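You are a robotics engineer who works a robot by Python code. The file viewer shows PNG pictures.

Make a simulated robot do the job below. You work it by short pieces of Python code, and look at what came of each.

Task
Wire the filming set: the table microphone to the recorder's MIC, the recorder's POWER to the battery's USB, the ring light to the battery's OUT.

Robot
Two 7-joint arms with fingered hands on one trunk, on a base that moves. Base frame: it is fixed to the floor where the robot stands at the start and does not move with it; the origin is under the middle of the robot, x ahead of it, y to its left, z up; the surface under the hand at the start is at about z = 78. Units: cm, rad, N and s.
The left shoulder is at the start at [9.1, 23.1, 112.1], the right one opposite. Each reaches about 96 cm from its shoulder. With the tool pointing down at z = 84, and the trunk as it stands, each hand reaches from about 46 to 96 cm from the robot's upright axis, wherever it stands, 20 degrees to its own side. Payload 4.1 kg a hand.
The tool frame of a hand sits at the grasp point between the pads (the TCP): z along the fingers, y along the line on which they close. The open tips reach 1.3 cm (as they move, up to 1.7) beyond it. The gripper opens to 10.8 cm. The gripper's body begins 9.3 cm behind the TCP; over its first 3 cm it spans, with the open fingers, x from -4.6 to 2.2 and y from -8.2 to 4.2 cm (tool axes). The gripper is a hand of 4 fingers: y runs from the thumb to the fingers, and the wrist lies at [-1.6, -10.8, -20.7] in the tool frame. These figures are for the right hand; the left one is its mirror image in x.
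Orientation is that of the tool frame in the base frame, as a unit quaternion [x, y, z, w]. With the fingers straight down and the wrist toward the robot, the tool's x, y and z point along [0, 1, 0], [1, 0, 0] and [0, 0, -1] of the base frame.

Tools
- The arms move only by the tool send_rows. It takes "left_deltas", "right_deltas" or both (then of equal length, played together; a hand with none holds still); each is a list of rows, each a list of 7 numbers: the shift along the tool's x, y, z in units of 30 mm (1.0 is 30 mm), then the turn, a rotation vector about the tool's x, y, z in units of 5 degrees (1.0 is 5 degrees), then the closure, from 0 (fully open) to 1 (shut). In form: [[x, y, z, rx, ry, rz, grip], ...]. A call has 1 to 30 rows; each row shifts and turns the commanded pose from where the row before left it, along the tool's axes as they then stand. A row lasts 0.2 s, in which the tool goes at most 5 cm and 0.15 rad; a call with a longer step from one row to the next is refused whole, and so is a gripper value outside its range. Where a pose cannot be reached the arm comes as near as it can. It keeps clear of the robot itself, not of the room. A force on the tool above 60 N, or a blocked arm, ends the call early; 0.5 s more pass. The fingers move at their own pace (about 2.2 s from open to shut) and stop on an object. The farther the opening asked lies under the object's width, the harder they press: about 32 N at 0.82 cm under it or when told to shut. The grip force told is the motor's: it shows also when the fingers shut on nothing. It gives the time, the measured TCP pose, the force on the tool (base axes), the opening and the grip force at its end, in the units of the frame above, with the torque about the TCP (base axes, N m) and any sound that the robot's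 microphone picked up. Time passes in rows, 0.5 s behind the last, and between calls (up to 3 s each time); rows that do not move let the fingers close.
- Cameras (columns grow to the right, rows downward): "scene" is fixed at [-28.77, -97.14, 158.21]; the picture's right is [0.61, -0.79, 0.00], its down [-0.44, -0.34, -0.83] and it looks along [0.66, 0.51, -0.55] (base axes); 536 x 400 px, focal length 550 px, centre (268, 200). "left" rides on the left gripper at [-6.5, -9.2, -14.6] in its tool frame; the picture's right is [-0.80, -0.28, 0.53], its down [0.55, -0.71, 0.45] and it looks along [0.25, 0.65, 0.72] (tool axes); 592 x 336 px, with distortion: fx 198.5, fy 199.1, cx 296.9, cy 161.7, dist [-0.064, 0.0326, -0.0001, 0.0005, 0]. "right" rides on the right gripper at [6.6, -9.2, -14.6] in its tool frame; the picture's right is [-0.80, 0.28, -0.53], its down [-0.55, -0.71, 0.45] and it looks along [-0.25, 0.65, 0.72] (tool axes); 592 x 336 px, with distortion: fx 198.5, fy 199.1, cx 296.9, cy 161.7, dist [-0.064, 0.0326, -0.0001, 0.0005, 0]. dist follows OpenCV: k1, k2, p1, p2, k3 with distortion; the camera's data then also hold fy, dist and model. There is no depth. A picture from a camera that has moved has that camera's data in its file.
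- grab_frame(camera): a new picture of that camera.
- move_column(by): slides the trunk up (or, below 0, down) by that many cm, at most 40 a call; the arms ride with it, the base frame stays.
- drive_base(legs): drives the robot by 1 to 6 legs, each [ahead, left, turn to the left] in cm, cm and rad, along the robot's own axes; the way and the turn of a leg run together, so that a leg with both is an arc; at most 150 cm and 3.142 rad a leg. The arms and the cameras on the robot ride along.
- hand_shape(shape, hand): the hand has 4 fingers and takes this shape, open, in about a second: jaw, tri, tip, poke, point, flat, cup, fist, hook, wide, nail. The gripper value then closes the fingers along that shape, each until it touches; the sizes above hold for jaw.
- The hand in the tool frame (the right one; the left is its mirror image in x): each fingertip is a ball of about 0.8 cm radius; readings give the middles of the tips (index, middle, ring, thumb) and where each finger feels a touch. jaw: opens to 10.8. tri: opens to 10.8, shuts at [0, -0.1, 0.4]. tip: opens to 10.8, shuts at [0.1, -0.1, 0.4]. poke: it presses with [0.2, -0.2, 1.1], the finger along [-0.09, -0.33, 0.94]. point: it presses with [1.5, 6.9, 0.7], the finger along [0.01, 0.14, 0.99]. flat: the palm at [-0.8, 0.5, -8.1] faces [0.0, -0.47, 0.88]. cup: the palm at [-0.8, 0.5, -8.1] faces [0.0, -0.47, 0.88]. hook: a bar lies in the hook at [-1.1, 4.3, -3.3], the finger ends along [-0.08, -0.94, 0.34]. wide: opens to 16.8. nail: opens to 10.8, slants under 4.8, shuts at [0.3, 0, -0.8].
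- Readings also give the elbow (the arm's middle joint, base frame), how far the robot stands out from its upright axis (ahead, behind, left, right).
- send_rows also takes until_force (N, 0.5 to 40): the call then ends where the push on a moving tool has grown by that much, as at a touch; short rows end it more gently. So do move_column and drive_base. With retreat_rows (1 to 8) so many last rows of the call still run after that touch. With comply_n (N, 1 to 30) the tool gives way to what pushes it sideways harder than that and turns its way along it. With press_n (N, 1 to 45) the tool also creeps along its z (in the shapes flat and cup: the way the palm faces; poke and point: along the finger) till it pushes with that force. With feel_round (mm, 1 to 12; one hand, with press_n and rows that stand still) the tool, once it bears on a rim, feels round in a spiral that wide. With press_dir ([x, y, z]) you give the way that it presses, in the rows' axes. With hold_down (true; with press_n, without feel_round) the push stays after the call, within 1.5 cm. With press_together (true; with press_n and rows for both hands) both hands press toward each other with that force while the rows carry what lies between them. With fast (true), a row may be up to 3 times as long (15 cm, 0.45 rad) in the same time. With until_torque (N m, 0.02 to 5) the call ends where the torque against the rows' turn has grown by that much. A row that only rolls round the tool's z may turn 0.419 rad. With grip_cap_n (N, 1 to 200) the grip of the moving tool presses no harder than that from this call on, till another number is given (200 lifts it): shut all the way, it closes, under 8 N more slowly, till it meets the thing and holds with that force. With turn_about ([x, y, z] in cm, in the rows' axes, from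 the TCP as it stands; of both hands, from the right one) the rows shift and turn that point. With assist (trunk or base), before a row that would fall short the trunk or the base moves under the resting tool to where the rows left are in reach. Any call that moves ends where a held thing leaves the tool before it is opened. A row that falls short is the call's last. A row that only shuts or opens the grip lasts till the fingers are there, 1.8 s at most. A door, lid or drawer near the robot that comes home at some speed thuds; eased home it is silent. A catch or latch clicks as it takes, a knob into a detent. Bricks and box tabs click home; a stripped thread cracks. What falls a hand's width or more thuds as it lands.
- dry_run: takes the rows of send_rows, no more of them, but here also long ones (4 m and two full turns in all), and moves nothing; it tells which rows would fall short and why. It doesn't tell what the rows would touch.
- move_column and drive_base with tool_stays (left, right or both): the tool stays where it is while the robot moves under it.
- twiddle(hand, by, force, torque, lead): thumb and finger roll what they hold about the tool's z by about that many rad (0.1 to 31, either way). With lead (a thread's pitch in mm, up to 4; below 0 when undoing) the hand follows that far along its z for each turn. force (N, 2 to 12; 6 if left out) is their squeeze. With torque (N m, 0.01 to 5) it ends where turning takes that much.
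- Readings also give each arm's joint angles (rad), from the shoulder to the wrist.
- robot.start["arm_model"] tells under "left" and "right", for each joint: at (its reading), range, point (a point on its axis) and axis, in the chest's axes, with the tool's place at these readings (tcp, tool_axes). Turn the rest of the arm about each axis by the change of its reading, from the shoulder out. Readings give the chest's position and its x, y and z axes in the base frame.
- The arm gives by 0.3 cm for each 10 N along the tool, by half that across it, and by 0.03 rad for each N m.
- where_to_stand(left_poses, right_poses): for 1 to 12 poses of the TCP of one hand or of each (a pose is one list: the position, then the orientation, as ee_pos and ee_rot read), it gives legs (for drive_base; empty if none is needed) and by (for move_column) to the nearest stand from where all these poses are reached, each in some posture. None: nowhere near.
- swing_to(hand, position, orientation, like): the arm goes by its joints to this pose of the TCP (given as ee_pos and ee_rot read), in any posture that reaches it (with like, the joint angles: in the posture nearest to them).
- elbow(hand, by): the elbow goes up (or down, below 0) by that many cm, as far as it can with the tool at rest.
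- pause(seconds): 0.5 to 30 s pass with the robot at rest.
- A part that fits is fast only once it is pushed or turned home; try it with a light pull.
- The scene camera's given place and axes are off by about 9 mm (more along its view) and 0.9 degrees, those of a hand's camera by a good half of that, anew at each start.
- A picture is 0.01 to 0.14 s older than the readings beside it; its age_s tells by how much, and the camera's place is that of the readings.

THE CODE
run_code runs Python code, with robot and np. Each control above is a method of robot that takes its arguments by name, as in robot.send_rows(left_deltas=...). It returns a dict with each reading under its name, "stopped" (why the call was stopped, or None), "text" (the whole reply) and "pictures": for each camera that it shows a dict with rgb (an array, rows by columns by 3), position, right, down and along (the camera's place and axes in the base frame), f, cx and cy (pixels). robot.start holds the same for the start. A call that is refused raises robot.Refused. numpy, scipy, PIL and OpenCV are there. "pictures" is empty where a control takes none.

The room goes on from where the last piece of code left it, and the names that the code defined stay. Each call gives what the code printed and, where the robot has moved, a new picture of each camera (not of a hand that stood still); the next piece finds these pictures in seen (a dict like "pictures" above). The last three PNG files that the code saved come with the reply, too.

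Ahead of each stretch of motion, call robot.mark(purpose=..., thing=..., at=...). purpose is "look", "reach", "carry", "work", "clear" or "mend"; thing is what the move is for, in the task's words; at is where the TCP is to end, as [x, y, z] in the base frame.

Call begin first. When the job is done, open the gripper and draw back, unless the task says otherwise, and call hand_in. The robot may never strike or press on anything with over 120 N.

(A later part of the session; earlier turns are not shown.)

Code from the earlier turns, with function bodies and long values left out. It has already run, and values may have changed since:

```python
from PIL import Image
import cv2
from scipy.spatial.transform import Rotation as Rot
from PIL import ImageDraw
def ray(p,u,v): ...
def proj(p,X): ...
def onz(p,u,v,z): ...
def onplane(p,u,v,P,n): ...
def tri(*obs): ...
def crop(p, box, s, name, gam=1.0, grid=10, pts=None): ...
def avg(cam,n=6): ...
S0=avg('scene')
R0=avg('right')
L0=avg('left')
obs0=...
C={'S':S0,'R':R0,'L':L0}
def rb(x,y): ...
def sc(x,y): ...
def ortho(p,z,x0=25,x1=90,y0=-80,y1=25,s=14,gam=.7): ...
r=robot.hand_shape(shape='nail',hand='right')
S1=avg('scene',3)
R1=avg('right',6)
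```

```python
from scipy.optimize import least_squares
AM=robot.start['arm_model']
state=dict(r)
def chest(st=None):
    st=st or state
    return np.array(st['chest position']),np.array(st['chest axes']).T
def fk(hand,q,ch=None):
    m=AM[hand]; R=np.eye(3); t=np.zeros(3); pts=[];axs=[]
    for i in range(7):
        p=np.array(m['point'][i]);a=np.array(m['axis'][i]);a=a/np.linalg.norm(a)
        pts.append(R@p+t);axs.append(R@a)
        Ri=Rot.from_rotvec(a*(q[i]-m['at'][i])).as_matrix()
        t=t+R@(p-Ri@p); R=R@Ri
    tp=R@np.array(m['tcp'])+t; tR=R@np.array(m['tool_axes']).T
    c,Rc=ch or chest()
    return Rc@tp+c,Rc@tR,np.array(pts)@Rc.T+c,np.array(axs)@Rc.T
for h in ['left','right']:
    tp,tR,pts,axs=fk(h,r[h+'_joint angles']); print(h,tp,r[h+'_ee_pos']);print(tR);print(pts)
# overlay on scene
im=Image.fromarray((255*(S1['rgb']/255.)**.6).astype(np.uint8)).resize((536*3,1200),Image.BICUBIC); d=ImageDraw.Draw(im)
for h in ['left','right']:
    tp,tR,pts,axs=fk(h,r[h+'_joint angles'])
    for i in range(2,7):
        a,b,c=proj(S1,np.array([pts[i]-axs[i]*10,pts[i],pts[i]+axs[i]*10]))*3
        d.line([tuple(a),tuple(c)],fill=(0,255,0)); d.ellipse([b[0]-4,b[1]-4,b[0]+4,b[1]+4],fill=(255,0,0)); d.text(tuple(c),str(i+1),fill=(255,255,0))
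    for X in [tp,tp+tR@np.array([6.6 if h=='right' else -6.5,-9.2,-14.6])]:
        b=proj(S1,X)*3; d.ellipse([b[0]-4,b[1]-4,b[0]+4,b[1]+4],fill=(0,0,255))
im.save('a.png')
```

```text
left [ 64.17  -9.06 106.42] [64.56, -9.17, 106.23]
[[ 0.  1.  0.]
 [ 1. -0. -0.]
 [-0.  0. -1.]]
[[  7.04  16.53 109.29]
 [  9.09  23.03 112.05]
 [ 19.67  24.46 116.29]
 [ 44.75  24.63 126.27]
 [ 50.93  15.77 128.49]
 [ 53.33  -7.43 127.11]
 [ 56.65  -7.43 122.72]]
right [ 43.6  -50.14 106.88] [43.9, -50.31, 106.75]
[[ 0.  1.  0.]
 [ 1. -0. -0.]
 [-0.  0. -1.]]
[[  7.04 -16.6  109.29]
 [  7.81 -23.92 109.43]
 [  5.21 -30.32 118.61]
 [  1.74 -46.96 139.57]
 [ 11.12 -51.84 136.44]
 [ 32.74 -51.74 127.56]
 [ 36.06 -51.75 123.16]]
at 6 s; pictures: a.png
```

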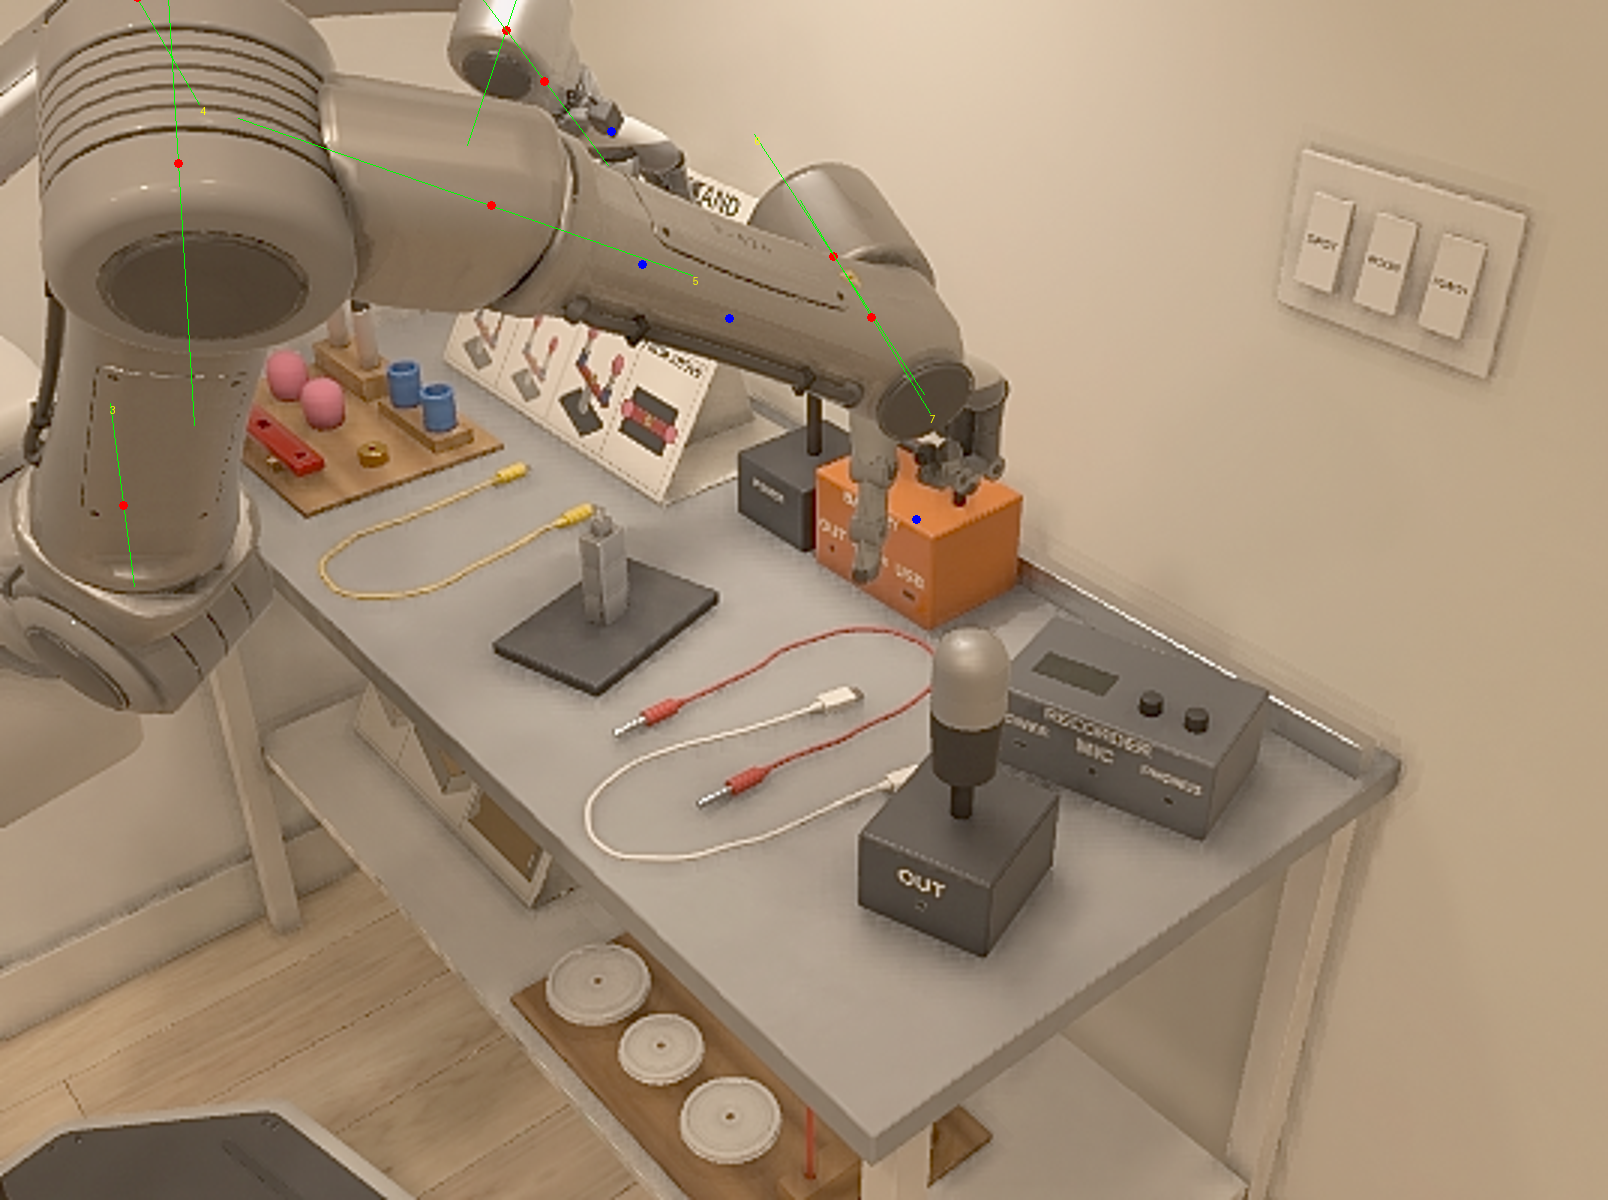

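```python
def toolR(ang,lean=0,roll=0):
    # tool x at heading ang (deg), z down; lean: fingers tip toward tool +x (deg); roll about tool x
    a=np.radians(ang); x=np.array([np.cos(a),np.sin(a),0]); z=np.array([0,0,-1.]); y=np.cross(z,x)
    return np.stack([x,y,z],1)@Rot.from_euler('X',roll,degrees=True).as_matrix()@Rot.from_euler('Y',lean,degrees=True).as_matrix()
LIM=np.array(AM['right']['range'])
def jac(hand,q,ch=None):
    tp,tR,pts,axs=fk(hand,q,ch); return tp,tR,np.vstack([np.cross(axs,tp-pts).T,20*axs.T])
def ik(hand,p,R,q0,ch=None,it=60,cen=0):
    q=np.array(q0,float)
    for i in range(it):
        tp,tR,J=jac(hand,q,ch); e=np.r_[p-tp,20*Rot.from_matrix(R@tR.T).as_rotvec()]
        if np.linalg.norm(e)<0.02 and (cen==0 or i>3): return q,np.linalg.norm(e)
        free=np.ones(7)
        for _ in range(3):
            Jf=J*free; Ji=Jf.T@np.linalg.inv(Jf@Jf.T+0.5*np.eye(6)); dq=Ji@e
            if cen and i<3:
                mid=LIM.mean(1);hw=(LIM[:,1]-LIM[:,0])/2; g=-((q-mid)/hw)**5
                dq+=cen*(np.eye(7)-Ji@Jf)@(g*free)
            dq*=min(1,0.4/np.abs(dq).max())
            bad=((q+dq<LIM[:,0])|(q+dq>LIM[:,1]))&(free>0)
            if not bad.any(): break
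            free[bad]=0
        q=np.clip(q+dq,LIM[:,0],LIM[:,1])
    return q,np.linalg.norm(e)
def seg(a,b,r,n=8): return np.c_[np.linspace(a,b,n),np.full(n,r)]
def hand_sph(hand):
    S=[seg([0,-1.2,-0.5],[-0.5,-4,-5],1.0,5),seg([-0.5,-4.3,-6],[-0.5,-5,-10],2.2,3),seg([0,1.2,-.5],[0.5,4,-3.5],0.9,4),seg([.5,4,-3.5],[1,3.5,-8],1.1,4),
       seg([-1,0,-4.2],[-1,4,-3.8],1,4),seg([-2.9,0,-5],[-2.9,4,-4.3],1,4),seg([0.5,2,-9],[-3,2,-9],2.1,3),seg([0.3,-3,-12],[-2.9,-3,-12],2.2,3),seg([-1.6,-4,-12],[-1.6,-8,-17],3.8,3),seg([6.6,-9.2,-14.6],[6.6,-10,-16],2,2)]
    S=np.vstack(S)
    if hand=='left': S[:,0]*=-1
    return S
def arm_sph(hand,q,ch=None):
    tp,tR,pts,axs=fk(hand,q,ch); w=pts[5]
    a6=axs[5]*np.sign((pts[4]-w)@axs[5]); a7=(pts[6]-w)/np.linalg.norm(pts[6]-w)
    A=np.vstack([seg(pts[2],pts[3],7),seg(pts[3]-4*axs[3],pts[3]+4*axs[3],6.5,3),seg(pts[4],w+6*a6,5),seg(w,w+7*a6,4,4),seg(w-3*a7,w+5*a7,4.3,4)])
    H=hand_sph(hand); H[:,:3]=H[:,:3]@tR.T+tp
    return A,H
def dbox(P,c,ang,h):
    a=np.radians(ang); d=P-np.array(c); l=np.c_[d[:,0]*np.cos(a)+d[:,1]*np.sin(a),-d[:,0]*np.sin(a)+d[:,1]*np.cos(a),d[:,2]]
    e=np.abs(l)-np.array(h); return np.linalg.norm(np.maximum(e,0),axis=1)+np.minimum(e.max(1),0)
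def dcap(P,a,b,r):
    a=np.array(a);b=np.array(b);t=np.clip((P-a)@(b-a)/((b-a)@(b-a)),0,1); return np.linalg.norm(P-a-t[:,None]*(b-a),axis=1)-r
OBS={'mic':lambda P:dcap(P,[43.7,-54.5,85],[43.7,-54.5,98.2],2.4),
'micbase':lambda P:dbox(P,[43.8,-54.6,82],6,[5.2,4.8,3.3]),
'rec':lambda P:dbox(P,[62.6,-57.2,82.3],3,[5.1,8.6,3.7]),
'bat':lambda P:dbox(P,[75,-29.8,83.5],-12.5,[5,7.4,4.7]),
'bathandle':lambda P:dcap(P,[76,-25.5,90.5],[74,-34,90.5],.6),
'ringbase':lambda P:dbox(P,[78.2,-16.3,81.8],-13,[5.1,4.8,3.2]),
'ring':lambda P:dbox(P,[78.2,-16.3,103],-13,[1.5,8.5,8.5]),
'post':lambda P:dcap(P,[52.8,-13.4,79],[52.8,-13.4,89],2),
'card':lambda P:dbox(P,[80,13,86],-13,[5,17,8]),
'wall':lambda P:-(P-[82,-37,0])@np.array([.975,-.222,0]),
'table':lambda P:dbox(P,[57,-5,76.5],-13,[24,63,2]),
}
def clear(S,skip=()):
    v={k:float((f(S[:,:3])-S[:,3]).min()) for k,f in OBS.items() if k not in skip}; k=min(v,key=v.get); return k,round(v[k],1)
def margin(q): return float(np.minimum(q-LIM[:,0],LIM[:,1]-q).min())
rng=np.random.default_rng(0)
def sols(hand,p,R,n=60,ch=None):
    out=[]
    for i in range(n):
        q,e=ik(hand,np.array(p,float),R,rng.uniform(LIM[:,0],LIM[:,1]),ch,it=40)
        if e<0.1:
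            A,H=arm_sph(hand,q,ch); out.append((q,margin(q),clear(A),clear(H,('table',)),fk(hand,q,ch)[2][3]))
    return out
def show(name,hand,p,R,ch=None,n=60):
    s=sols(hand,p,R,n,ch); print('==',name,hand,len(s), s[0][3] if s else '')
    grp={}
    for o in s:
        key=(o[0][5]>0,o[0][4]>0,o[0][6]>0,o[0][2]>0); 
        sc_=min(o[1]*20,o[2][1])
        if key not in grp or sc_>grp[key][0]: grp[key]=(sc_,o)
    for k,(sc_,o) in sorted(grp.items(),key=lambda t:-t[1][0])[:4]: print('  ',o[0],round(o[1],2),o[2],'elbow',o[4].round())
import time;t0=time.time()
show('red1 I','right',[46.1,-25.8,79.3],toolR(168))
show('red2 I','right',[43.6,-36.3,79.3],toolR(170))
show('MIC I','right',[53,-57.6,81.3],toolR(3))
show('micOUT I','right',[34,-55.6,81.3],toolR(6))
print(time.time()-t0)
```

```text
== red1 I right 33 ('post', 6.6)
   [ 1.82  1.4  -2.29  2.32  1.93 -0.25 -0.65] 0.19 ('mic', 9.9) elbow [ 28. -54. 124.]
   [ 1.68  1.43 -2.36  2.05 -0.46  0.33  1.54] 0.21 ('mic', 3.1) elbow [ 28. -55. 121.]
   [ 1.81 -0.23  2.39  2.33  1.85  1.87 -0.01] 0.14 ('mic', 9.9) elbow [ 43.  -5. 112.]
   [ 1.91 -0.07  2.48  1.93 -1.37 -1.65 -2.83] 0.09 ('mic', 9.9) elbow [ 44.  -9. 118.]
== red2 I right 34 ('mic', 3.8)
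   [-1.09  2.34  0.59  2.01  2.83 -0.53 -1.6 ] 0.03 ('mic', 0.2) elbow [ 23. -54. 126.]
   [-1.01  2.43  0.09  2.02  0.37  0.53  0.67] 0.14 ('mic', 0.2) elbow [ 24. -52. 128.]
   [ 0.11  1.42 -0.22  2.21  1.84 -1.09 -0.81] 0.3 ('mic', 0.2) elbow [ 12. -62. 103.]
   [ 1.91  0.28  2.52  2.23  1.52  1.51 -0.23] 0.04 ('mic', 0.2) elbow [ 46. -21. 122.]
== MIC I right 42 ('micbase', 0.1)
   [ 1.74  0.08  2.31  1.63 -1.85 -0.53  0.33] 0.25 ('mic', 1.9) elbow [ 47. -16. 114.]
   [ 1.83  1.47 -2.45  2.02  1.1  -1.21  2.51] 0.11 ('mic', 1.9) elbow [ 26. -56. 124.]
   [1.83 0.13 2.45 2.02 1.97 0.4  2.64] 0.12 ('mic', 1.9) elbow [ 47. -17. 118.]
   [ 1.74  1.47 -2.21  1.64 -1.88  1.22 -1.04] 0.35 ('mic', 1.9) elbow [ 26. -56. 123.]
== micOUT I right 39 ('micbase', 3.0)
   [ 1.82  1.96 -2.27  2.23 -2.19  1.4  -0.95] 0.28 ('mic', 5.0) elbow [  9. -60. 121.]
   [ 1.52 -0.01  1.98  2.23 -1.03 -0.98 -0.6 ] 0.28 ('mic', 4.4) elbow [ 46. -16. 106.]
   [-0.4   1.39  0.36  2.22 -2.33  1.84 -1.33] 0.16 ('mic', 6.4) elbow [  2. -62. 104.]
   [-1.1   1.84  0.46  2.47  0.79 -1.46  2.51] 0.05 ('mic', 7.1) elbow [  6. -61. 119.]
5.07525110244751
at 6 s; pictures: none, as the robot has not moved
```

```python
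from scipy.spatial.transform import Slerp, RotationSpline
from scipy.interpolate import PchipInterpolator
def pose(hand,st=None):
    st=st or state
    return np.array(st[hand+'_ee_pos'],float),Rot.from_quat(st[hand+'_ee_rot']).as_matrix()
p,R=pose('right')
for n,uv,xt in [('ringMCP',(330,135),-2.9),('ringPIP',(332,156.5),-2.9),('ringDIP',(321,159.5),-2.9),('ringDIP low',(322,164.5),-2.9),('ringtip',(319,150),-2.8),('thumbtip',(287,191),-.76),('mid low',(313,163),-1)]:
    X=onplane(S1,*uv,p+R[:,0]*xt,R[:,0]); print(n,R.T@(X-p))
GRIP={'right':0.,'left':0.}
def path(hand,wps,vmax=2.6,wmax=0.11,start=None,g0=None,minrows=2):
    """wps: list of (pos,R,grip); smooth path through them, eased at both ends"""
    p,R=start or pose(hand); g0=GRIP[hand] if g0 is None else g0
    Ps=[p]+[np.array(w[0],float) for w in wps]; Rs=[R]+[w[1] for w in wps]; Gs=[g0]+[w[2] for w in wps]
    L=[0]
    for i in range(1,len(Ps)):
        L.append(L[-1]+max(np.linalg.norm(Ps[i]-Ps[i-1])/vmax,Rot.from_matrix(Rs[i-1].T@Rs[i]).magnitude()/wmax,1e-3))
    L=np.array(L); n=max(minrows,int(np.ceil(L[-1]*1.25))+1)
    t=np.linspace(0,1,n+1); a=min(.5,2.5/n); vel=np.minimum(1,np.minimum((t[:-1]+.5/n)/a,(1-t[:-1]-.5/n)/a)); s=np.r_[0,np.cumsum(vel)]; s=np.clip(s/s[-1]*L[-1],0,L[-1])
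    PP=PchipInterpolator(L,np.array(Ps))(s) if len(Ps)>2 else Ps[0]+np.outer(s/L[-1],Ps[1]-Ps[0])
    RR=Slerp(L,Rot.from_matrix(np.array(Rs)))(s).as_matrix(); GG=np.interp(s,L,Gs)
    rows=[list(map(float,np.r_[RR[i].T@(PP[i+1]-PP[i])/3,np.degrees(Rot.from_matrix(RR[i].T@RR[i+1]).as_rotvec())/5,GG[i+1]])) for i in range(n)]
    return rows,PP,RR
def sim(hand,PP,RR,q=None,every=3,cen=0.0,ch=None):
    q=np.array(state[hand+'_joint angles'] if q is None else q)
    for i in range(1,len(PP)):
        q,e=ik(hand,PP[i],RR[i],q,ch,cen=cen)
        if i%every==0 or i==len(PP)-1:
            A,H=arm_sph(hand,q,ch); print(i,PP[i].round(1),q,round(e,2),clear(A),clear(H,('table',)),fk(hand,q,ch)[2][3].round())
    return q
wps=[([44.5,-41,101],toolR(120,0,4),.4),([43.6,-36.3,88],toolR(170,0,10),.76),([43.6,-36.3,79.5],toolR(170,0,10),.76)]
rows,PP,RR=path('right',wps); q=sim('right',PP,RR)
d=robot.dry_run(right_deltas=rows); print(d)
wps2=[([44,-36,90],toolR(190,0,10),1),([46,-37,94],toolR(260,0,20),1),([50,-44,92],toolR(330,0,5),1),([53,-52,86],toolR(363),1),([53,-57.6,81.5],toolR(363),1)]
rows2,PP2,RR2=path('right',wps2,start=(PP[-1],RR[-1])); q2=sim('right',PP2,RR2,q)
```

```text
ringMCP [-2.9   2.27 -7.77]
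ringPIP [-2.9   3.53 -2.93]
ringDIP [-2.9  -0.23 -3.99]
ringDIP low [-2.9   0.22 -2.77]
ringtip [-2.8  -0.92 -6.14]
thumbtip [-0.76 -7.31 -0.17]
mid low [-1.    0.24 -2.41]
3 [ 44.2 -46.8 105.1] [ 0.34  2.5  -0.77  2.06 -0.39  0.48  2.51] 0.0 ('mic', 18.5) ('mic', 7.2) [  3. -49. 138.]
6 [ 44.5 -42.  102.2] [ 0.26  2.39 -0.63  2.08 -0.46  0.53  2.4 ] 0.0 ('mic', 16.4) ('mic', 9.4) [  6. -51. 136.]
9 [ 44.4 -39.6  98.8] [ 0.13  2.26 -0.46  2.05 -0.54  0.61  2.27] 0.0 ('mic', 13.4) ('mic', 9.6) [  8. -54. 133.]
12 [ 44.  -37.7  95.1] [-0.17  2.16 -0.16  2.01 -0.62  0.69  2.11] 0.0 ('mic', 9.6) ('mic', 9.6) [ 12. -56. 129.]
15 [ 43.7 -36.5  90.9] [-0.58  2.2   0.14  1.98 -0.53  0.7   1.79] 0.0 ('mic', 5.8) ('mic', 9.9) [ 16. -56. 129.]
18 [ 43.6 -36.3  85.8] [-0.86  2.28  0.28  1.95 -0.45  0.64  1.54] 0.0 ('mic', 1.8) ('mic', 8.1) [ 19. -55. 128.]
21 [ 43.6 -36.3  80. ] [-1.1   2.33  0.38  1.93 -0.37  0.51  1.4 ] 0.0 ('mic', -1.1) ('mic', 6.9) [ 22. -54. 126.]
22 [ 43.6 -36.3  79.5] [-1.12  2.33  0.38  1.92 -0.36  0.5   1.39] 0.0 ('mic', -1.1) ('mic', 6.9) [ 23. -54. 125.]
{'stopped': None, 'text': 'every row is in reach\nright fingertips at the last pose, as now bent (base frame): [[44.6, -30.5, 78.2], [44.6, -36.0, 84.6], [46.2, -36.5, 85.5], [43.2, -42.4, 80.4]]', 'every row is in reach': '', 'right fingertips at the last pose, as now bent (base frame)': [[44.6, -30.5, 78.2], [44.6, -36.0, 84.6], [46.2, -36.5, 85.5], [43.2, -42.4, 80.4]], 'pictures': {}}
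3 [ 43.7 -36.1  84.3] [-0.96  2.31  0.34  1.92 -0.43  0.67  1.4 ] 0.0 ('mic', 0.9) ('mic', 7.9) [ 21. -54. 127.]
6 [ 44.  -36.   89.9] [-0.83  2.3   0.36  1.87 -0.47  0.91  1.33] 0.0 ('mic', 5.8) ('mic', 10.0) [ 20. -54. 129.]
9 [ 44.3 -36.1  91.5] [-0.82  2.34  0.4   1.83 -0.51  1.04  1.15] 0.02 ('mic', 8.6) ('mic', 9.8) [ 21. -53. 130.]
12 [ 44.7 -36.2  92.7] [-0.82  2.37  0.44  1.81 -0.57  1.14  0.97] 0.02 ('mic', 11.2) ('mic', 10.1) [ 22. -52. 130.]
15 [ 45.1 -36.4  93.5] [-0.81  2.4   0.48  1.79 -0.64  1.22  0.79] 0.0 ('mic', 13.4) ('mic', 10.8) [ 22. -51. 131.]
18 [ 45.6 -36.8  93.9] [-0.81  2.42  0.51  1.79 -0.73  1.27  0.6 ] 0.0 ('mic', 15.1) ('mic', 11.9) [ 23. -50. 131.]
21 [ 46.2 -37.2  94. ] [-0.82  2.44  0.54  1.77 -0.81  1.32  0.4 ] 0.0 ('mic', 16.4) ('mic', 13.1) [ 23. -50. 132.]
24 [ 46.9 -38.1  93.8] [-0.85  2.49  0.56  1.73 -0.87  1.4   0.16] 0.0 ('mic', 17.3) ('mic', 11.4) [ 25. -49. 132.]
27 [ 47.7 -39.5  93.5] [-0.88  2.53  0.57  1.68 -0.96  1.45 -0.08] 0.0 ('mic', 17.3) ('mic', 8.9) [ 26. -48. 132.]
30 [ 48.7 -41.2  92.9] [-0.9   2.55  0.58  1.65 -1.06  1.47 -0.32] 0.0 ('mic', 16.6) ('mic', 6.4) [ 27. -47. 132.]
33 [ 49.7 -43.3  92.2] [-0.92  2.56  0.58  1.63 -1.18  1.46 -0.56] 0.0 ('mic', 15.4) ('mic', 4.8) [ 27. -47. 131.]
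36 [ 51.1 -46.   90.8] [-0.94  2.55  0.57  1.62 -1.33  1.38 -0.76] 0.0 ('mic', 13.2) ('mic', 2.9) [ 27. -47. 131.]
39 [ 52.7 -50.   87.6] [-1.    2.53  0.55  1.61 -1.5   1.23 -0.95] 0.0 ('mic', 9.0) ('mic', 1.9) [ 28. -48. 129.]
42 [ 53.  -54.5  84. ] [-1.09  2.5   0.53  1.57 -1.61  1.09 -1.05] 0.0 ('mic', 4.2) ('micbase', 2.2) [ 28. -50. 128.]
45 [ 53.  -57.6  81.5] [-1.14  2.52  0.46  1.5  -1.58  0.98 -1.08] 0.0 ('mic', 1.9) ('micbase', 0.2) [ 28. -50. 126.]
at 8 s; pictures: scene
```

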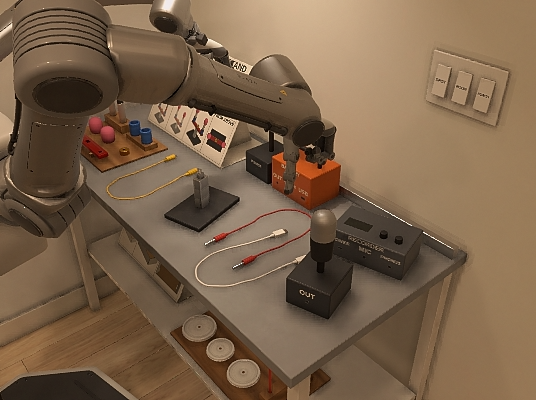

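```python
def selfmotion(hand,p,R,q0,ch=None,step=0.12,n=25):
    q0,e=ik(hand,np.array(p,float),R,q0,ch,it=100); out=[q0]
    if e>.1: return []
    for sg in (1,-1):
        q=q0.copy(); prev=None; L=[]
        for i in range(n):
            J=jac(hand,q,ch)[2]; v=np.linalg.svd(J)[2][-1]
            v=v*(np.sign(v@prev) if prev is not None else sg); prev=v
            qn=q+v*step
            if (qn<LIM[:,0]).any() or (qn>LIM[:,1]).any(): break
            q,e=ik(hand,np.array(p,float),R,qn,ch); L.append(q)
        out=out+L if sg==1 else L[::-1]+out
    return out
c0,Rc0=chest()
for dz in (0,12,24):
  ch=(c0+[0,0,dz],Rc0)
  for roll in (10,18):
    print('dz',dz,'roll',roll)
    for qq in selfmotion('right',[43.6,-36.3,79.5],toolR(170,0,roll),q,ch,n=40)[::5]:
        A,H=arm_sph('right',qq,ch); print('   ',qq,clear(A),fk('right',qq,ch)[2][3].round())
```

```text
dz 0 roll 10
    [-0.92  2.55  0.02  2.08  0.34  0.4   0.77] ('mic', 2.1) [ 27. -48. 131.]
    [-1.    2.43  0.18  1.99 -0.07  0.44  1.13] ('mic', 0.0) [ 24. -52. 128.]
dz 0 roll 18
    [-0.94  2.55  0.12  2.02 -0.13  0.37  1.27] ('mic', 2.2) [ 27. -48. 130.]
    [-1.05  2.43  0.33  1.93 -0.52  0.47  1.61] ('mic', 1.4) [ 25. -52. 127.]
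dz 12 roll 10
dz 12 roll 18
dz 24 roll 10
dz 24 roll 18
at 8 s; pictures: none, as the robot has not moved
```

```python
def families(hand,p,R,ch=None,n=40,every=4):
    s=sols(hand,p,R,n,ch); fams=[]
    for o in s:
        if any(np.abs(np.array(F)-o[0]).max(1).min()<0.25 for F in fams): continue
        F=selfmotion(hand,p,R,o[0],ch,n=60)
        if F: fams.append(F)
    for F in fams:
        print('  family',len(F))
        for qq in F[::every]:
            A,H=arm_sph(hand,qq,ch); print('     ',qq,round(margin(qq),2),clear(A),fk(hand,qq,ch)[2][3].round())
print('pick red2'); families('right',[43.6,-36.3,79.5],toolR(170,0,12),every=6)
print('MIC'); families('right',[53.5,-57.6,81.5],toolR(3),every=6)
```

```text
pick red2
  family 10
      [-0.93  2.54  0.05  2.06  0.22  0.39  0.9 ] 0.02 ('mic', 1.9) [ 26. -49. 130.]
      [-1.04  2.4   0.27  1.96 -0.27  0.45  1.33] 0.11 ('mic', -0.2) [ 24. -53. 127.]
  family 36
      [ 0.18  0.73  0.15  2.29  1.39 -1.99 -0.63] 0.01 ('table', -1.4) [ 17. -50.  82.]
      [ 0.16  1.16 -0.11  2.29  1.55 -1.51 -0.59] 0.23 ('mic', 5.6) [ 15. -59.  95.]
      [ 0.36  1.51 -0.51  2.3   1.67 -1.1  -0.6 ] 0.22 ('mic', 5.6) [ 16. -61. 107.]
      [ 0.77  1.64 -1.04  2.31  1.73 -0.89 -0.63] 0.2 ('mic', 5.6) [ 18. -61. 114.]
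      [ 1.23  1.67 -1.57  2.32  1.76 -0.76 -0.66] 0.2 ('mic', 5.6) [ 19. -60. 118.]
      [ 1.68  1.63 -2.11  2.31  1.81 -0.62 -0.7 ] 0.21 ('mic', 5.6) [ 21. -58. 122.]
  family 10
      [ 1.53 -0.18  1.92  1.92 -1.26 -1.96 -2.85] 0.05 ('mic', 5.6) [ 44. -10. 104.]
      [ 1.82  0.02  2.34  1.9  -1.49 -1.57 -2.94] 0.07 ('mic', 5.6) [ 46. -13. 116.]
  family 9
      [-1.11  2.31  0.68  2.18  2.15 -0.5  -0.91] 0.04 ('mic', 5.6) [ 22. -54. 126.]
      [-0.94  2.5   0.43  2.12  2.61 -0.39 -1.29] 0.06 ('mic', 5.6) [ 26. -49. 130.]
  family 36
      [ 1.85  1.55 -2.52  1.97 -0.77  0.54  1.7 ] 0.04 ('mic', -1.0) [ 23. -57. 124.]
      [ 1.47  1.63 -2.02  1.95 -0.99  0.69  1.89] 0.55 ('mic', -1.4) [ 21. -59. 120.]
      [ 1.04  1.64 -1.48  1.94 -1.11  0.82  2.  ] 0.58 ('mic', -1.6) [ 19. -60. 116.]
      [ 0.63  1.57 -0.94  1.92 -1.23  0.98  2.08] 0.6 ('mic', -1.8) [ 18. -61. 111.]
      [ 0.31  1.38 -0.43  1.89 -1.41  1.25  2.16] 0.62 ('mic', -2.4) [ 16. -61. 103.]
      [ 0.19  1.04 -0.03  1.88 -1.65  1.65  2.17] 0.36 ('mic', -2.2) [ 16. -57.  91.]
  family 10
      [ 1.52 -0.22  2.    2.31  1.79  1.99 -0.11] 0.01 ('mic', 5.6) [ 44.  -8. 104.]
      [ 1.85  0.    2.39  2.31  1.67  1.56 -0.17] 0.18 ('mic', 5.6) [ 45. -12. 117.]
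MIC
  family 29
      [ 1.91  1.37 -2.49  1.61 -1.78  1.09 -1.02] 0.08 ('mic', 2.3) [ 29. -53. 126.]
      [ 1.56  1.51 -1.95  1.63 -1.94  1.32 -1.09] 0.62 ('mic', 2.3) [ 25. -57. 120.]
      [ 1.16  1.54 -1.39  1.65 -2.05  1.48 -1.16] 0.52 ('mic', 2.3) [ 23. -59. 116.]
      [ 0.76  1.48 -0.84  1.65 -2.19  1.65 -1.26] 0.36 ('mic', 1.4) [ 22. -60. 110.]
      [ 0.47  1.3  -0.33  1.67 -2.42  1.85 -1.44] 0.16 ('mic', -1.1) [ 20. -59. 102.]
  family 33
      [ 1.86  0.2   2.55  1.65 -2.23 -0.32  0.57] 0.01 ('mic', 2.3) [ 47. -19. 119.]
      [ 1.69  0.04  2.23  1.62 -1.79 -0.61  0.32] 0.34 ('mic', 2.3) [ 47. -15. 112.]
      [ 1.41 -0.09  1.79  1.62 -1.48 -0.97  0.29] 0.31 ('mic', 2.3) [ 45. -14. 101.]
      [ 1.08 -0.09  1.32  1.63 -1.23 -1.31  0.37] 0.31 ('mic', 2.3) [ 42. -17.  91.]
      [ 0.78  0.03  0.87  1.65 -0.96 -1.64  0.54] 0.37 ('table', -3.3) [ 36. -24.  84.]
      [ 0.56  0.26  0.48  1.69 -0.62 -1.92  0.8 ] 0.09 ('table', -5.6) [ 31. -33.  80.]
  family 26
      [ 0.35  1.14 -0.35  1.92  0.6  -1.99  1.92] 0.02 ('mic', 0.1) [ 20. -57.  95.]
      [ 0.56  1.42 -0.78  1.97  0.87 -1.76  2.18] 0.25 ('mic', -0.1) [ 20. -60. 106.]
      [ 0.95  1.55 -1.31  2.    0.99 -1.57  2.31] 0.44 ('mic', 0.9) [ 21. -60. 113.]
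      [ 1.38  1.56 -1.85  2.01  1.04 -1.42  2.4 ] 0.5 ('mic', 1.6) [ 23. -58. 118.]
      [ 1.79  1.48 -2.39  2.    1.1  -1.23  2.49] 0.17 ('mic', 2.3) [ 26. -56. 123.]
  family 12
      [1.91 0.22 2.56 2.   2.01 0.26 2.54] 0.0 ('mic', 2.3) [ 46. -19. 121.]
      [ 1.67 -0.01  2.2   2.02  1.9   0.66  2.83] 0.17 ('mic', 2.0) [ 46. -14. 111.]
  family 8
      [ 0.78 -0.    1.09  1.99  2.19  1.64 -2.99] 0.02 ('table', -4.3) [ 36. -23.  83.]
      [ 0.53  0.26  0.75  1.94  2.47  1.95 -2.7 ] 0.06 ('table', -6.3) [ 29. -34.  79.]
  family 1
      [-1.14  2.54  0.44  1.48 -1.55  0.96 -1.09] 0.01 ('mic', 2.3) [ 29. -49. 127.]
  family 3
      [-1.15  2.47  0.47  1.89  1.28 -1.04  2.5 ] 0.01 ('mic', 2.3) [ 27. -51. 126.]
at 8 s; pictures: none, as the robot has not moved
```

```python
def simswing(hand,qa,qb,n=10,ch=None):
    for t in np.linspace(0,1,n+1):
        qq=np.array(qa)*(1-t)+np.array(qb)*t; tp,tR,pts,axs=fk(hand,qq,ch); A,H=arm_sph(hand,qq,ch)
        print(round(t,1),tp.round(1),'x',tR[:,0],'z',tR[:,2],clear(A),clear(H),pts[3].round())
qnow=np.array(state['right_joint angles'])
qA,e=ik('right',np.array([43.6,-35,92]),toolR(170,0,8),[1.23,1.67,-1.57,2.32,1.76,-0.76,-0.66]);print(qA,e)
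simswing('right',qnow,qA)
for P,hd,ro in [([52,-40,96],330,10),([53,-44,93],360,0),([48,-37,96],270,20)]:
    qB,e=ik('right',np.array(P,float),toolR(hd,0,ro),[1.56,1.51,-1.95,1.63,-1.94,1.32,-1.09]);print(qB,e)
    simswing('right',qA,qB)
```

```text
[ 1.43  1.8  -1.42  2.33  2.12 -0.97 -0.72] 5.5905748831795536e-05
0.0 [ 43.6 -50.1 106.9] x [ 0.  1. -0.] z [ 0. -0. -1.] ('mic', 20.0) ('mic', 6.8) [  2. -47. 140.]
0.1 [ 47.5 -49.9 109.4] x [-0.09  1.    0.01] z [ 0.21  0.03 -0.98] ('mic', 20.2) ('mic', 9.1) [  1. -49. 137.]
0.2 [ 50.5 -51.1 111.4] x [-0.11  0.99 -0.03] z [ 0.37  0.02 -0.93] ('mic', 19.8) ('mic', 11.3) [  0. -52. 135.]
0.3 [ 52.7 -52.9 111.9] x [-0.09  0.99 -0.08] z [ 0.47 -0.03 -0.88] ('mic', 17.8) ('mic', 12.3) [  0. -54. 132.]
0.4 [ 54.1 -54.5 110.6] x [-0.07  0.99 -0.13] z [ 0.48 -0.08 -0.87] ('mic', 15.8) ('mic', 11.5) [  1. -56. 130.]
0.5 [ 54.7 -54.9 107.5] x [-0.09  0.98 -0.19] z [ 0.43 -0.13 -0.89] ('mic', 14.0) ('mic', 9.3) [  3. -57. 128.]
0.6 [ 54.6 -53.6 103.4] x [-0.19  0.96 -0.23] z [ 0.33 -0.15 -0.93] ('mic', 12.2) ('mic', 6.3) [  4. -59. 126.]
0.7 [ 53.5 -50.4  99.2] x [-0.37  0.9  -0.24] z [ 0.22 -0.16 -0.96] ('mic', 9.8) ('mic', 3.8) [  7. -59. 124.]
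0.8 [ 51.3 -45.7  95.5] x [-0.61  0.77 -0.2 ] z [ 0.11 -0.17 -0.98] ('mic', 8.5) ('mic', 3.9) [  9. -60. 123.]
0.9 [ 48.  -40.4  93. ] x [-0.84  0.53 -0.11] z [ 0.03 -0.16 -0.99] ('mic', 9.0) ('mic', 7.0) [ 12. -60. 122.]
1.0 [ 43.6 -35.   92. ] x [-0.98  0.17 -0.  ] z [-0.02 -0.14 -0.99] ('mic', 11.3) ('mic', 11.4) [ 15. -60. 122.]
[ 1.79  1.4  -1.78  1.72 -1.44  1.8  -0.48] 0.011573149233857764
0.0 [ 43.6 -35.   92. ] x [-0.98  0.17 -0.  ] z [-0.02 -0.14 -0.99] ('mic', 11.3) ('mic', 11.4) [ 15. -60. 122.]
0.1 [ 55.6 -36.2  96.1] x [-0.89  0.18 -0.43] z [ 0.4  -0.18 -0.9 ] ('mic', 13.5) ('mic', 11.7) [ 17. -60. 122.]
0.2 [ 64.4 -35.4 103.7] x [-0.64  0.09 -0.76] z [ 0.74 -0.16 -0.65] ('mic', 15.4) ('ring', 12.0) [ 18. -59. 122.]
0.3 [ 68.6 -31.8 112.2] x [-0.32 -0.05 -0.95] z [ 0.95 -0.03 -0.32] ('mic', 15.4) ('ring', 8.3) [ 20. -59. 122.]
0.4 [ 68.2 -26.1 118.5] x [ 0.02 -0.19 -0.98] z [ 0.98  0.21 -0.02] ('mic', 15.4) ('ring', 9.1) [ 21. -58. 122.]
0.5 [ 64.4 -20.  120.4] x [ 0.33 -0.3  -0.9 ] z [0.85 0.5  0.14] ('mic', 15.6) ('ring', 13.3) [ 22. -58. 123.]
0.6 [ 59.1 -15.8 117.2] x [ 0.56 -0.36 -0.75] z [0.63 0.77 0.1 ] ('mic', 15.9) ('ring', 16.9) [ 24. -57. 123.]
0.7 [ 54.4 -15.6 110.3] x [ 0.72 -0.4  -0.57] z [ 0.4   0.91 -0.14] ('mic', 16.3) ('post', 16.0) [ 25. -56. 123.]
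0.8 [ 51.6 -20.3 102.5] x [ 0.81 -0.43 -0.4 ] z [ 0.21  0.85 -0.48] ('mic', 16.9) ('post', 12.2) [ 26. -55. 124.]
0.9 [ 51.1 -29.1  97. ] x [ 0.86 -0.46 -0.21] z [ 0.11  0.58 -0.81] ('mic', 17.5) ('post', 14.7) [ 28. -54. 124.]
1.0 [ 52. -40.  96.] x [ 0.87 -0.5  -0.  ] z [ 0.09  0.15 -0.98] ('mic', 18.3) ('mic', 8.7) [ 29. -53. 125.]
[ 1.8   1.43 -1.85  1.83 -1.76  1.7  -0.89] 0.0012764341767508686
0.0 [ 43.6 -35.   92. ] x [-0.98  0.17 -0.  ] z [-0.02 -0.14 -0.99] ('mic', 11.3) ('mic', 11.4) [ 15. -60. 122.]
0.1 [ 55.6 -36.6  95.9] x [-0.88  0.12 -0.45] z [ 0.43 -0.21 -0.88] ('mic', 13.5) ('mic', 11.2) [ 16. -60. 122.]
0.2 [ 64.2 -35.6 103.5] x [-0.6  -0.04 -0.8 ] z [ 0.79 -0.18 -0.59] ('mic', 15.3) ('mic', 11.9) [ 18. -59. 122.]
0.3 [ 68.  -31.4 111.9] x [-0.22 -0.24 -0.95] z [ 0.98 -0.02 -0.22] ('mic', 15.2) ('ring', 8.5) [ 19. -59. 122.]
0.4 [ 67.  -24.9 117.6] x [ 0.2  -0.39 -0.9 ] z [0.96 0.26 0.1 ] ('mic', 15.1) ('ring', 9.3) [ 21. -58. 122.]
0.5 [ 62.4 -18.4 118.3] x [ 0.55 -0.45 -0.7 ] z [0.77 0.59 0.23] ('mic', 15.1) ('ring', 14.2) [ 22. -58. 123.]
0.6 [ 56.7 -14.6 113.7] x [ 0.8  -0.4  -0.45] z [0.5  0.86 0.12] ('mic', 15.2) ('post', 17.7) [ 23. -57. 123.]
0.7 [ 52.  -15.5 105.6] x [ 0.93 -0.27 -0.23] z [ 0.23  0.96 -0.18] ('mic', 15.4) ('post', 11.7) [ 25. -56. 123.]
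0.8 [ 49.9 -21.8  97.3] x [ 0.99 -0.12 -0.1 ] z [ 0.04  0.82 -0.57] ('mic', 15.7) ('post', 9.6) [ 26. -56. 124.]
0.9 [ 50.6 -32.2  92.4] x [ 1.   -0.02 -0.04] z [-0.03  0.47 -0.88] ('mic', 16.2) ('mic', 12.4) [ 27. -55. 124.]
1.0 [ 53. -44.  93.] x [ 1. -0. -0.] z [-0. -0. -1.] ('mic', 16.3) ('mic', 5.7) [ 28. -54. 125.]
[ 1.72  1.51 -1.74  1.82 -1.11  1.62  0.56] 8.505359709174419e-05
0.0 [ 43.6 -35.   92. ] x [-0.98  0.17 -0.  ] z [-0.02 -0.14 -0.99] ('mic', 11.3) ('mic', 11.4) [ 15. -60. 122.]
0.1 [ 54.1 -36.   95.5] x [-0.9   0.28 -0.34] z [ 0.3  -0.16 -0.94] ('mic', 13.1) ('mic', 12.6) [ 16. -60. 122.]
0.2 [ 62.2 -35.5 101.9] x [-0.73  0.3  -0.61] z [ 0.6  -0.14 -0.79] ('mic', 15.4) ('ring', 13.2) [ 17. -59. 122.]
0.3 [ 66.6 -32.8 109.2] x [-0.54  0.26 -0.8 ] z [ 0.82 -0.04 -0.57] ('mic', 15.2) ('ring', 10.3) [ 18. -59. 122.]
0.4 [ 67.  -28.3 115.3] x [-0.37  0.18 -0.91] z [ 0.93  0.13 -0.35] ('mic', 15.2) ('ring', 8.9) [ 19. -59. 122.]
0.5 [ 64.3 -23.1 118.1] x [-0.25  0.04 -0.97] z [ 0.91  0.35 -0.22] ('mic', 15.1) ('ring', 11.5) [ 20. -58. 122.]
0.6 [ 59.7 -19.  116.8] x [-0.15 -0.16 -0.98] z [ 0.8   0.56 -0.22] ('mic', 15.2) ('ring', 15.3) [ 21. -58. 123.]
0.7 [ 54.7 -17.8 111.8] x [-0.08 -0.41 -0.91] z [ 0.65  0.67 -0.36] ('mic', 15.3) ('ring', 18.8) [ 22. -58. 123.]
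0.8 [ 50.9 -20.6 105. ] x [-0.02 -0.68 -0.73] z [ 0.5   0.62 -0.6 ] ('mic', 15.6) ('post', 14.8) [ 23. -57. 123.]
0.9 [ 48.7 -27.4  99. ] x [ 0.01 -0.91 -0.42] z [ 0.4   0.39 -0.83] ('mic', 15.8) ('post', 15.1) [ 24. -56. 123.]
1.0 [ 48. -37.  96.] x [ 0. -1. -0.] z [ 0.34  0.   -0.94] ('mic', 16.2) ('mic', 13.4) [ 25. -56. 124.]
at 8 s; pictures: none, as the robot has not moved
```

```python
def stand(dx,dy,dh,dz):
    Rz=Rot.from_euler('z',dh,degrees=True).as_matrix(); return (c0+[dx,dy,dz],Rz@Rc0)
def mids(p,R,q0,ch):
    F=selfmotion('right',p,R,q0,ch,n=30,step=.2)
    if not F: return 'none'
    F=np.array(F); out=[]
    for t in (-1.0,-1.5,-2.1):
        qq=F[np.argmin(np.abs(F[:,2]-t))]; out.append('%5.1f/%.2f'%(clear(arm_sph('right',qq,ch)[0])[1],margin(qq)))
    return ' '.join(out)
qAp=[1.23,1.67,-1.57,2.32,1.76,-0.76,-0.66]; qAm=[1.38,1.56,-1.85,2.01,1.04,-1.42,2.4]
qBp=[1.04,1.64,-1.48,1.94,-1.11,0.82,2.]; qBm=[1.56,1.51,-1.95,1.63,-1.94,1.32,-1.09]
for s in [(0,0,0,0),(0,0,0,10),(0,0,0,20),(0,0,0,30),(0,15,0,0),(0,15,0,15),(0,30,0,0),(0,30,0,15)]:
    ch=stand(*s)
    print(s,'| A pick',mids([43.6,-36.3,79.5],toolR(170,0,8),qAp,ch),'| A MIC',mids([53.5,-57.6,81.5],toolR(3),qAm,ch))
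    print(s,'| B pick',mids([43.6,-36.3,79.5],toolR(170,0,12),qBp,ch),'| B MIC',mids([53.5,-57.6,81.5],toolR(3),qBm,ch))
```

```text
(0, 0, 0, 0) | A pick   3.9/0.23   3.9/0.22   3.9/0.24 | A MIC   0.2/0.32   1.2/0.50   2.1/0.41
(0, 0, 0, 0) | B pick  -1.7/0.59  -1.6/0.58  -1.3/0.49 | B MIC   2.0/0.42   2.3/0.55   2.3/0.47
(0, 0, 0, 10) | A pick   3.9/0.33   3.9/0.32   3.9/0.33 | A MIC   0.9/0.42   1.5/0.58   2.2/0.43
(0, 0, 0, 10) | B pick  -1.7/0.71  -1.4/0.69  -1.0/0.46 | B MIC   2.3/0.54   2.3/0.68   2.3/0.43
(0, 0, 0, 20) | A pick   3.9/0.51   3.9/0.50   3.9/0.51 | A MIC   1.6/0.50   2.1/0.52   2.3/0.31
(0, 0, 0, 20) | B pick  -1.4/0.90  -1.2/0.88  -0.8/0.50 | B MIC   2.3/0.44   2.3/0.67   2.3/0.40
(0, 0, 0, 30) | A pick   3.9/0.77   3.9/0.76   3.9/0.46 | A MIC   2.3/0.66   2.3/0.50   2.3/0.24
(0, 0, 0, 30) | B pick  -1.0/1.16   5.6/0.73   1.1/0.46 | B MIC   2.3/0.32   2.3/0.62   2.3/0.40
(0, 15, 0, 0) | A pick   3.9/0.59   3.9/0.59   3.9/0.41 | A MIC   2.3/0.63   2.3/0.78   2.3/0.53
(0, 15, 0, 0) | B pick  -0.8/0.83  -0.6/0.80  -0.4/0.49 | B MIC   2.3/0.70   2.3/0.82   2.3/0.44
(0, 15, 0, 15) | A pick   3.9/0.75   3.9/0.66   3.9/0.25 | A MIC   2.3/0.79   2.3/0.84   2.3/0.46
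(0, 15, 0, 15) | B pick  -0.6/1.08  -0.1/1.04   1.0/0.48 | B MIC   2.3/0.66   2.3/0.85   2.3/0.42
(0, 30, 0, 0) | A pick   3.9/0.52   3.9/0.42   3.9/0.27 | A MIC   2.3/0.86   2.3/0.99   2.3/0.50
(0, 30, 0, 0) | B pick   0.6/0.72   1.0/0.80   1.6/0.44 | B MIC   1.8/0.55   1.8/0.54   1.8/0.49
(0, 30, 0, 15) | A pick   3.9/0.62   3.9/0.30   3.9/0.02 | A MIC   2.3/0.58   2.3/0.64   2.3/0.48
(0, 30, 0, 15) | B pick   1.2/0.81   2.0/0.94   3.0/0.42 | B MIC none
at 8 s; pictures: none, as the robot has not moved
```

```python
ch=stand(0,0,0,18)
qA,e=ik('right',np.array([43.6,-36,90]),toolR(170,0,6),[1.5,1.6,-1.8,2.2,1.9,-0.6,-0.66],ch);print(qA,e)
simswing('right',qnow,qA,ch=ch)
rows,PP,RR=path('right',[([43.6,-36.3,79.5],toolR(170,0,6),.76)],start=(np.array([43.6,-36,90]),toolR(170,0,6))); q=sim('right',PP,RR,qA,ch=ch)
wps2=[([44,-36,88],toolR(165,0,6),1),([48,-37,93],toolR(100,0,5),1),([52,-42,93],toolR(30,0,0),1),([53.5,-51,88],toolR(3),1),([53.5,-57.6,81.5],toolR(3),1)]
rows2,PP2,RR2=path('right',wps2,start=(PP[-1],RR[-1])); q2=sim('right',PP2,RR2,q,ch=ch)
print();q2=sim('right',PP2,RR2,q,ch=ch,cen=.1,every=6)
```

```text
[ 1.31  1.57 -1.9   2.21  1.84 -0.47 -0.86] 0.0003502190199583691
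0.0 [ 43.6 -50.1 124.9] x [ 0.  1. -0.] z [ 0. -0. -1.] ('mic', 37.5) ('mic', 24.2) [  2. -47. 158.]
0.1 [ 45.9 -50.9 124.4] x [-0.1   0.99  0.03] z [ 0.14  0.05 -0.99] ('mic', 35.6) ('mic', 23.4) [  1. -50. 155.]
0.2 [ 48.2 -52.2 123.2] x [-0.17  0.99  0.02] z [ 0.25  0.06 -0.97] ('mic', 32.9) ('mic', 22.0) [  1. -53. 152.]
0.3 [ 50.2 -53.5 120.7] x [-0.2   0.98 -0.02] z [ 0.32  0.05 -0.95] ('mic', 28.9) ('mic', 19.8) [  2. -56. 148.]
0.4 [ 51.8 -54.3 116.8] x [-0.24  0.97 -0.06] z [ 0.34  0.02 -0.94] ('mic', 24.8) ('mic', 16.5) [  4. -58. 145.]
0.5 [ 52.8 -53.9 111.9] x [-0.3   0.95 -0.11] z [ 0.32 -0.01 -0.95] ('mic', 20.8) ('mic', 12.5) [  6. -59. 143.]
0.6 [ 53.  -52.2 106.4] x [-0.4   0.9  -0.15] z [ 0.26 -0.04 -0.97] ('mic', 16.3) ('mic', 8.5) [  9. -60. 140.]
0.7 [ 52.3 -49.  100.9] x [-0.55  0.82 -0.16] z [ 0.18 -0.07 -0.98] ('mic', 11.9) ('mic', 5.2) [ 12. -61. 138.]
0.8 [ 50.4 -44.9  96.1] x [-0.73  0.67 -0.14] z [ 0.1  -0.1  -0.99] ('mic', 8.7) ('mic', 3.9) [ 15. -61. 136.]
0.9 [ 47.5 -40.4  92.4] x [-0.89  0.45 -0.08] z [ 0.03 -0.11 -0.99] ('mic', 7.6) ('mic', 6.3) [ 19. -60. 135.]
1.0 [ 43.6 -36.   90. ] x [-0.98  0.17 -0.  ] z [-0.02 -0.1  -0.99] ('mic', 8.7) ('mic', 9.2) [ 23. -59. 135.]
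3 [ 43.6 -36.1  85.9] [ 1.24  1.5  -1.93  2.15  1.8  -0.4  -0.87] 0.0 ('mic', 6.4) ('mic', 7.0) [ 25. -58. 133.]
6 [ 43.6 -36.3  80. ] [ 1.14  1.39 -1.94  2.04  1.79 -0.3  -0.91] 0.0 ('mic', 3.3) ('mic', 5.7) [ 27. -57. 129.]
7 [ 43.6 -36.3  79.5] [ 1.14  1.38 -1.94  2.03  1.79 -0.3  -0.92] 0.0 ('mic', 3.0) ('mic', 5.6) [ 27. -57. 129.]
3 [ 43.7 -36.1  84.2] [ 1.23  1.47 -1.97  2.13  1.74 -0.33 -0.8 ] 0.0 ('mic', 5.5) ('mic', 6.4) [ 25. -58. 132.]
6 [ 44.1 -36.   88.6] [ 1.32  1.55 -1.99  2.22  1.61 -0.34 -0.54] 0.0 ('mic', 7.8) ('mic', 8.4) [ 23. -59. 135.]
9 [ 44.9 -36.1  90.5] [ 1.22  1.62 -1.94  2.28  1.09 -0.31  0.12] 0.0 ('mic', 9.1) ('mic', 9.4) [ 20. -60. 134.]
12 [ 45.9 -36.3  91.9] [ 1.04  1.65 -1.76  2.3   0.73 -0.39  0.66] 0.0 ('mic', 10.4) ('mic', 10.1) [ 18. -61. 133.]
15 [ 47.1 -36.7  92.7] [ 0.93  1.65 -1.64  2.32  0.52 -0.53  1.06] 0.0 ('mic', 11.6) ('mic', 10.5) [ 18. -61. 132.]
18 [ 48.1 -37.   93. ] [ 0.88  1.62 -1.57  2.33  0.43 -0.71  1.37] 0.0 ('mic', 12.6) ('mic', 10.9) [ 18. -61. 131.]
21 [ 49.  -37.6  93. ] [ 0.86  1.58 -1.53  2.35  0.39 -0.93  1.64] 0.0 ('mic', 13.6) ('mic', 11.3) [ 19. -61. 130.]
24 [ 49.9 -38.4  93. ] [ 0.86  1.52 -1.51  2.35  0.42 -1.15  1.86] 0.0 ('mic', 14.5) ('mic', 10.5) [ 21. -60. 128.]
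27 [ 50.8 -39.6  93. ] [ 0.88  1.46 -1.48  2.34  0.49 -1.34  2.06] 0.0 ('mic', 15.0) ('mic', 9.3) [ 23. -59. 127.]
30 [ 51.6 -41.2  93. ] [ 0.89  1.41 -1.45  2.29  0.6  -1.51  2.25] 0.0 ('mic', 15.3) ('mic', 8.1) [ 25. -59. 126.]
33 [ 52.6 -44.2  92.2] [ 0.9   1.37 -1.42  2.19  0.73 -1.6   2.41] 0.0 ('mic', 13.9) ('mic', 5.9) [ 26. -58. 125.]
36 [ 53.5 -50.2  88.6] [ 0.86  1.34 -1.4   1.99  0.82 -1.57  2.51] 0.0 ('mic', 9.0) ('mic', 2.8) [ 26. -58. 124.]
39 [ 53.5 -55.   84.5] [ 0.8   1.32 -1.42  1.84  0.79 -1.45  2.48] 0.0 ('mic', 4.4) ('mic', 2.5) [ 25. -58. 122.]
42 [ 53.5 -57.6  81.5] [ 0.76  1.3  -1.44  1.74  0.76 -1.36  2.45] 0.0 ('mic', 1.9) ('micbase', 0.6) [ 25. -58. 121.]

6 [ 44.1 -36.   88.6] [ 1.12  1.58 -1.76  2.22  1.58 -0.42 -0.54] 0.0 ('mic', 7.8) ('mic', 8.4) [ 21. -60. 133.]
12 [ 45.9 -36.3  91.9] [ 0.84  1.65 -1.51  2.31  0.82 -0.45  0.56] 0.0 ('mic', 10.4) ('mic', 10.1) [ 17. -61. 132.]
18 [ 48.1 -37.   93. ] [ 0.67  1.6  -1.31  2.34  0.5  -0.77  1.28] 0.0 ('mic', 12.6) ('mic', 10.9) [ 17. -61. 129.]
24 [ 49.9 -38.4  93. ] [ 0.63  1.48 -1.22  2.35  0.44 -1.22  1.75] 0.0 ('mic', 14.5) ('mic', 10.5) [ 19. -61. 125.]
30 [ 51.6 -41.2  93. ] [ 0.65  1.34 -1.14  2.28  0.57 -1.61  2.13] 0.0 ('mic', 14.8) ('mic', 8.1) [ 23. -59. 121.]
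36 [ 53.5 -50.2  88.6] [ 0.64  1.27 -1.1   1.97  0.74 -1.69  2.4 ] 0.0 ('mic', 9.0) ('mic', 2.8) [ 24. -58. 119.]
42 [ 53.5 -57.6  81.5] [ 0.54  1.24 -1.11  1.72  0.67 -1.47  2.32] 0.0 ('mic', 1.5) ('micbase', 0.6) [ 22. -58. 116.]
at 8 s; pictures: none, as the robot has not moved
```

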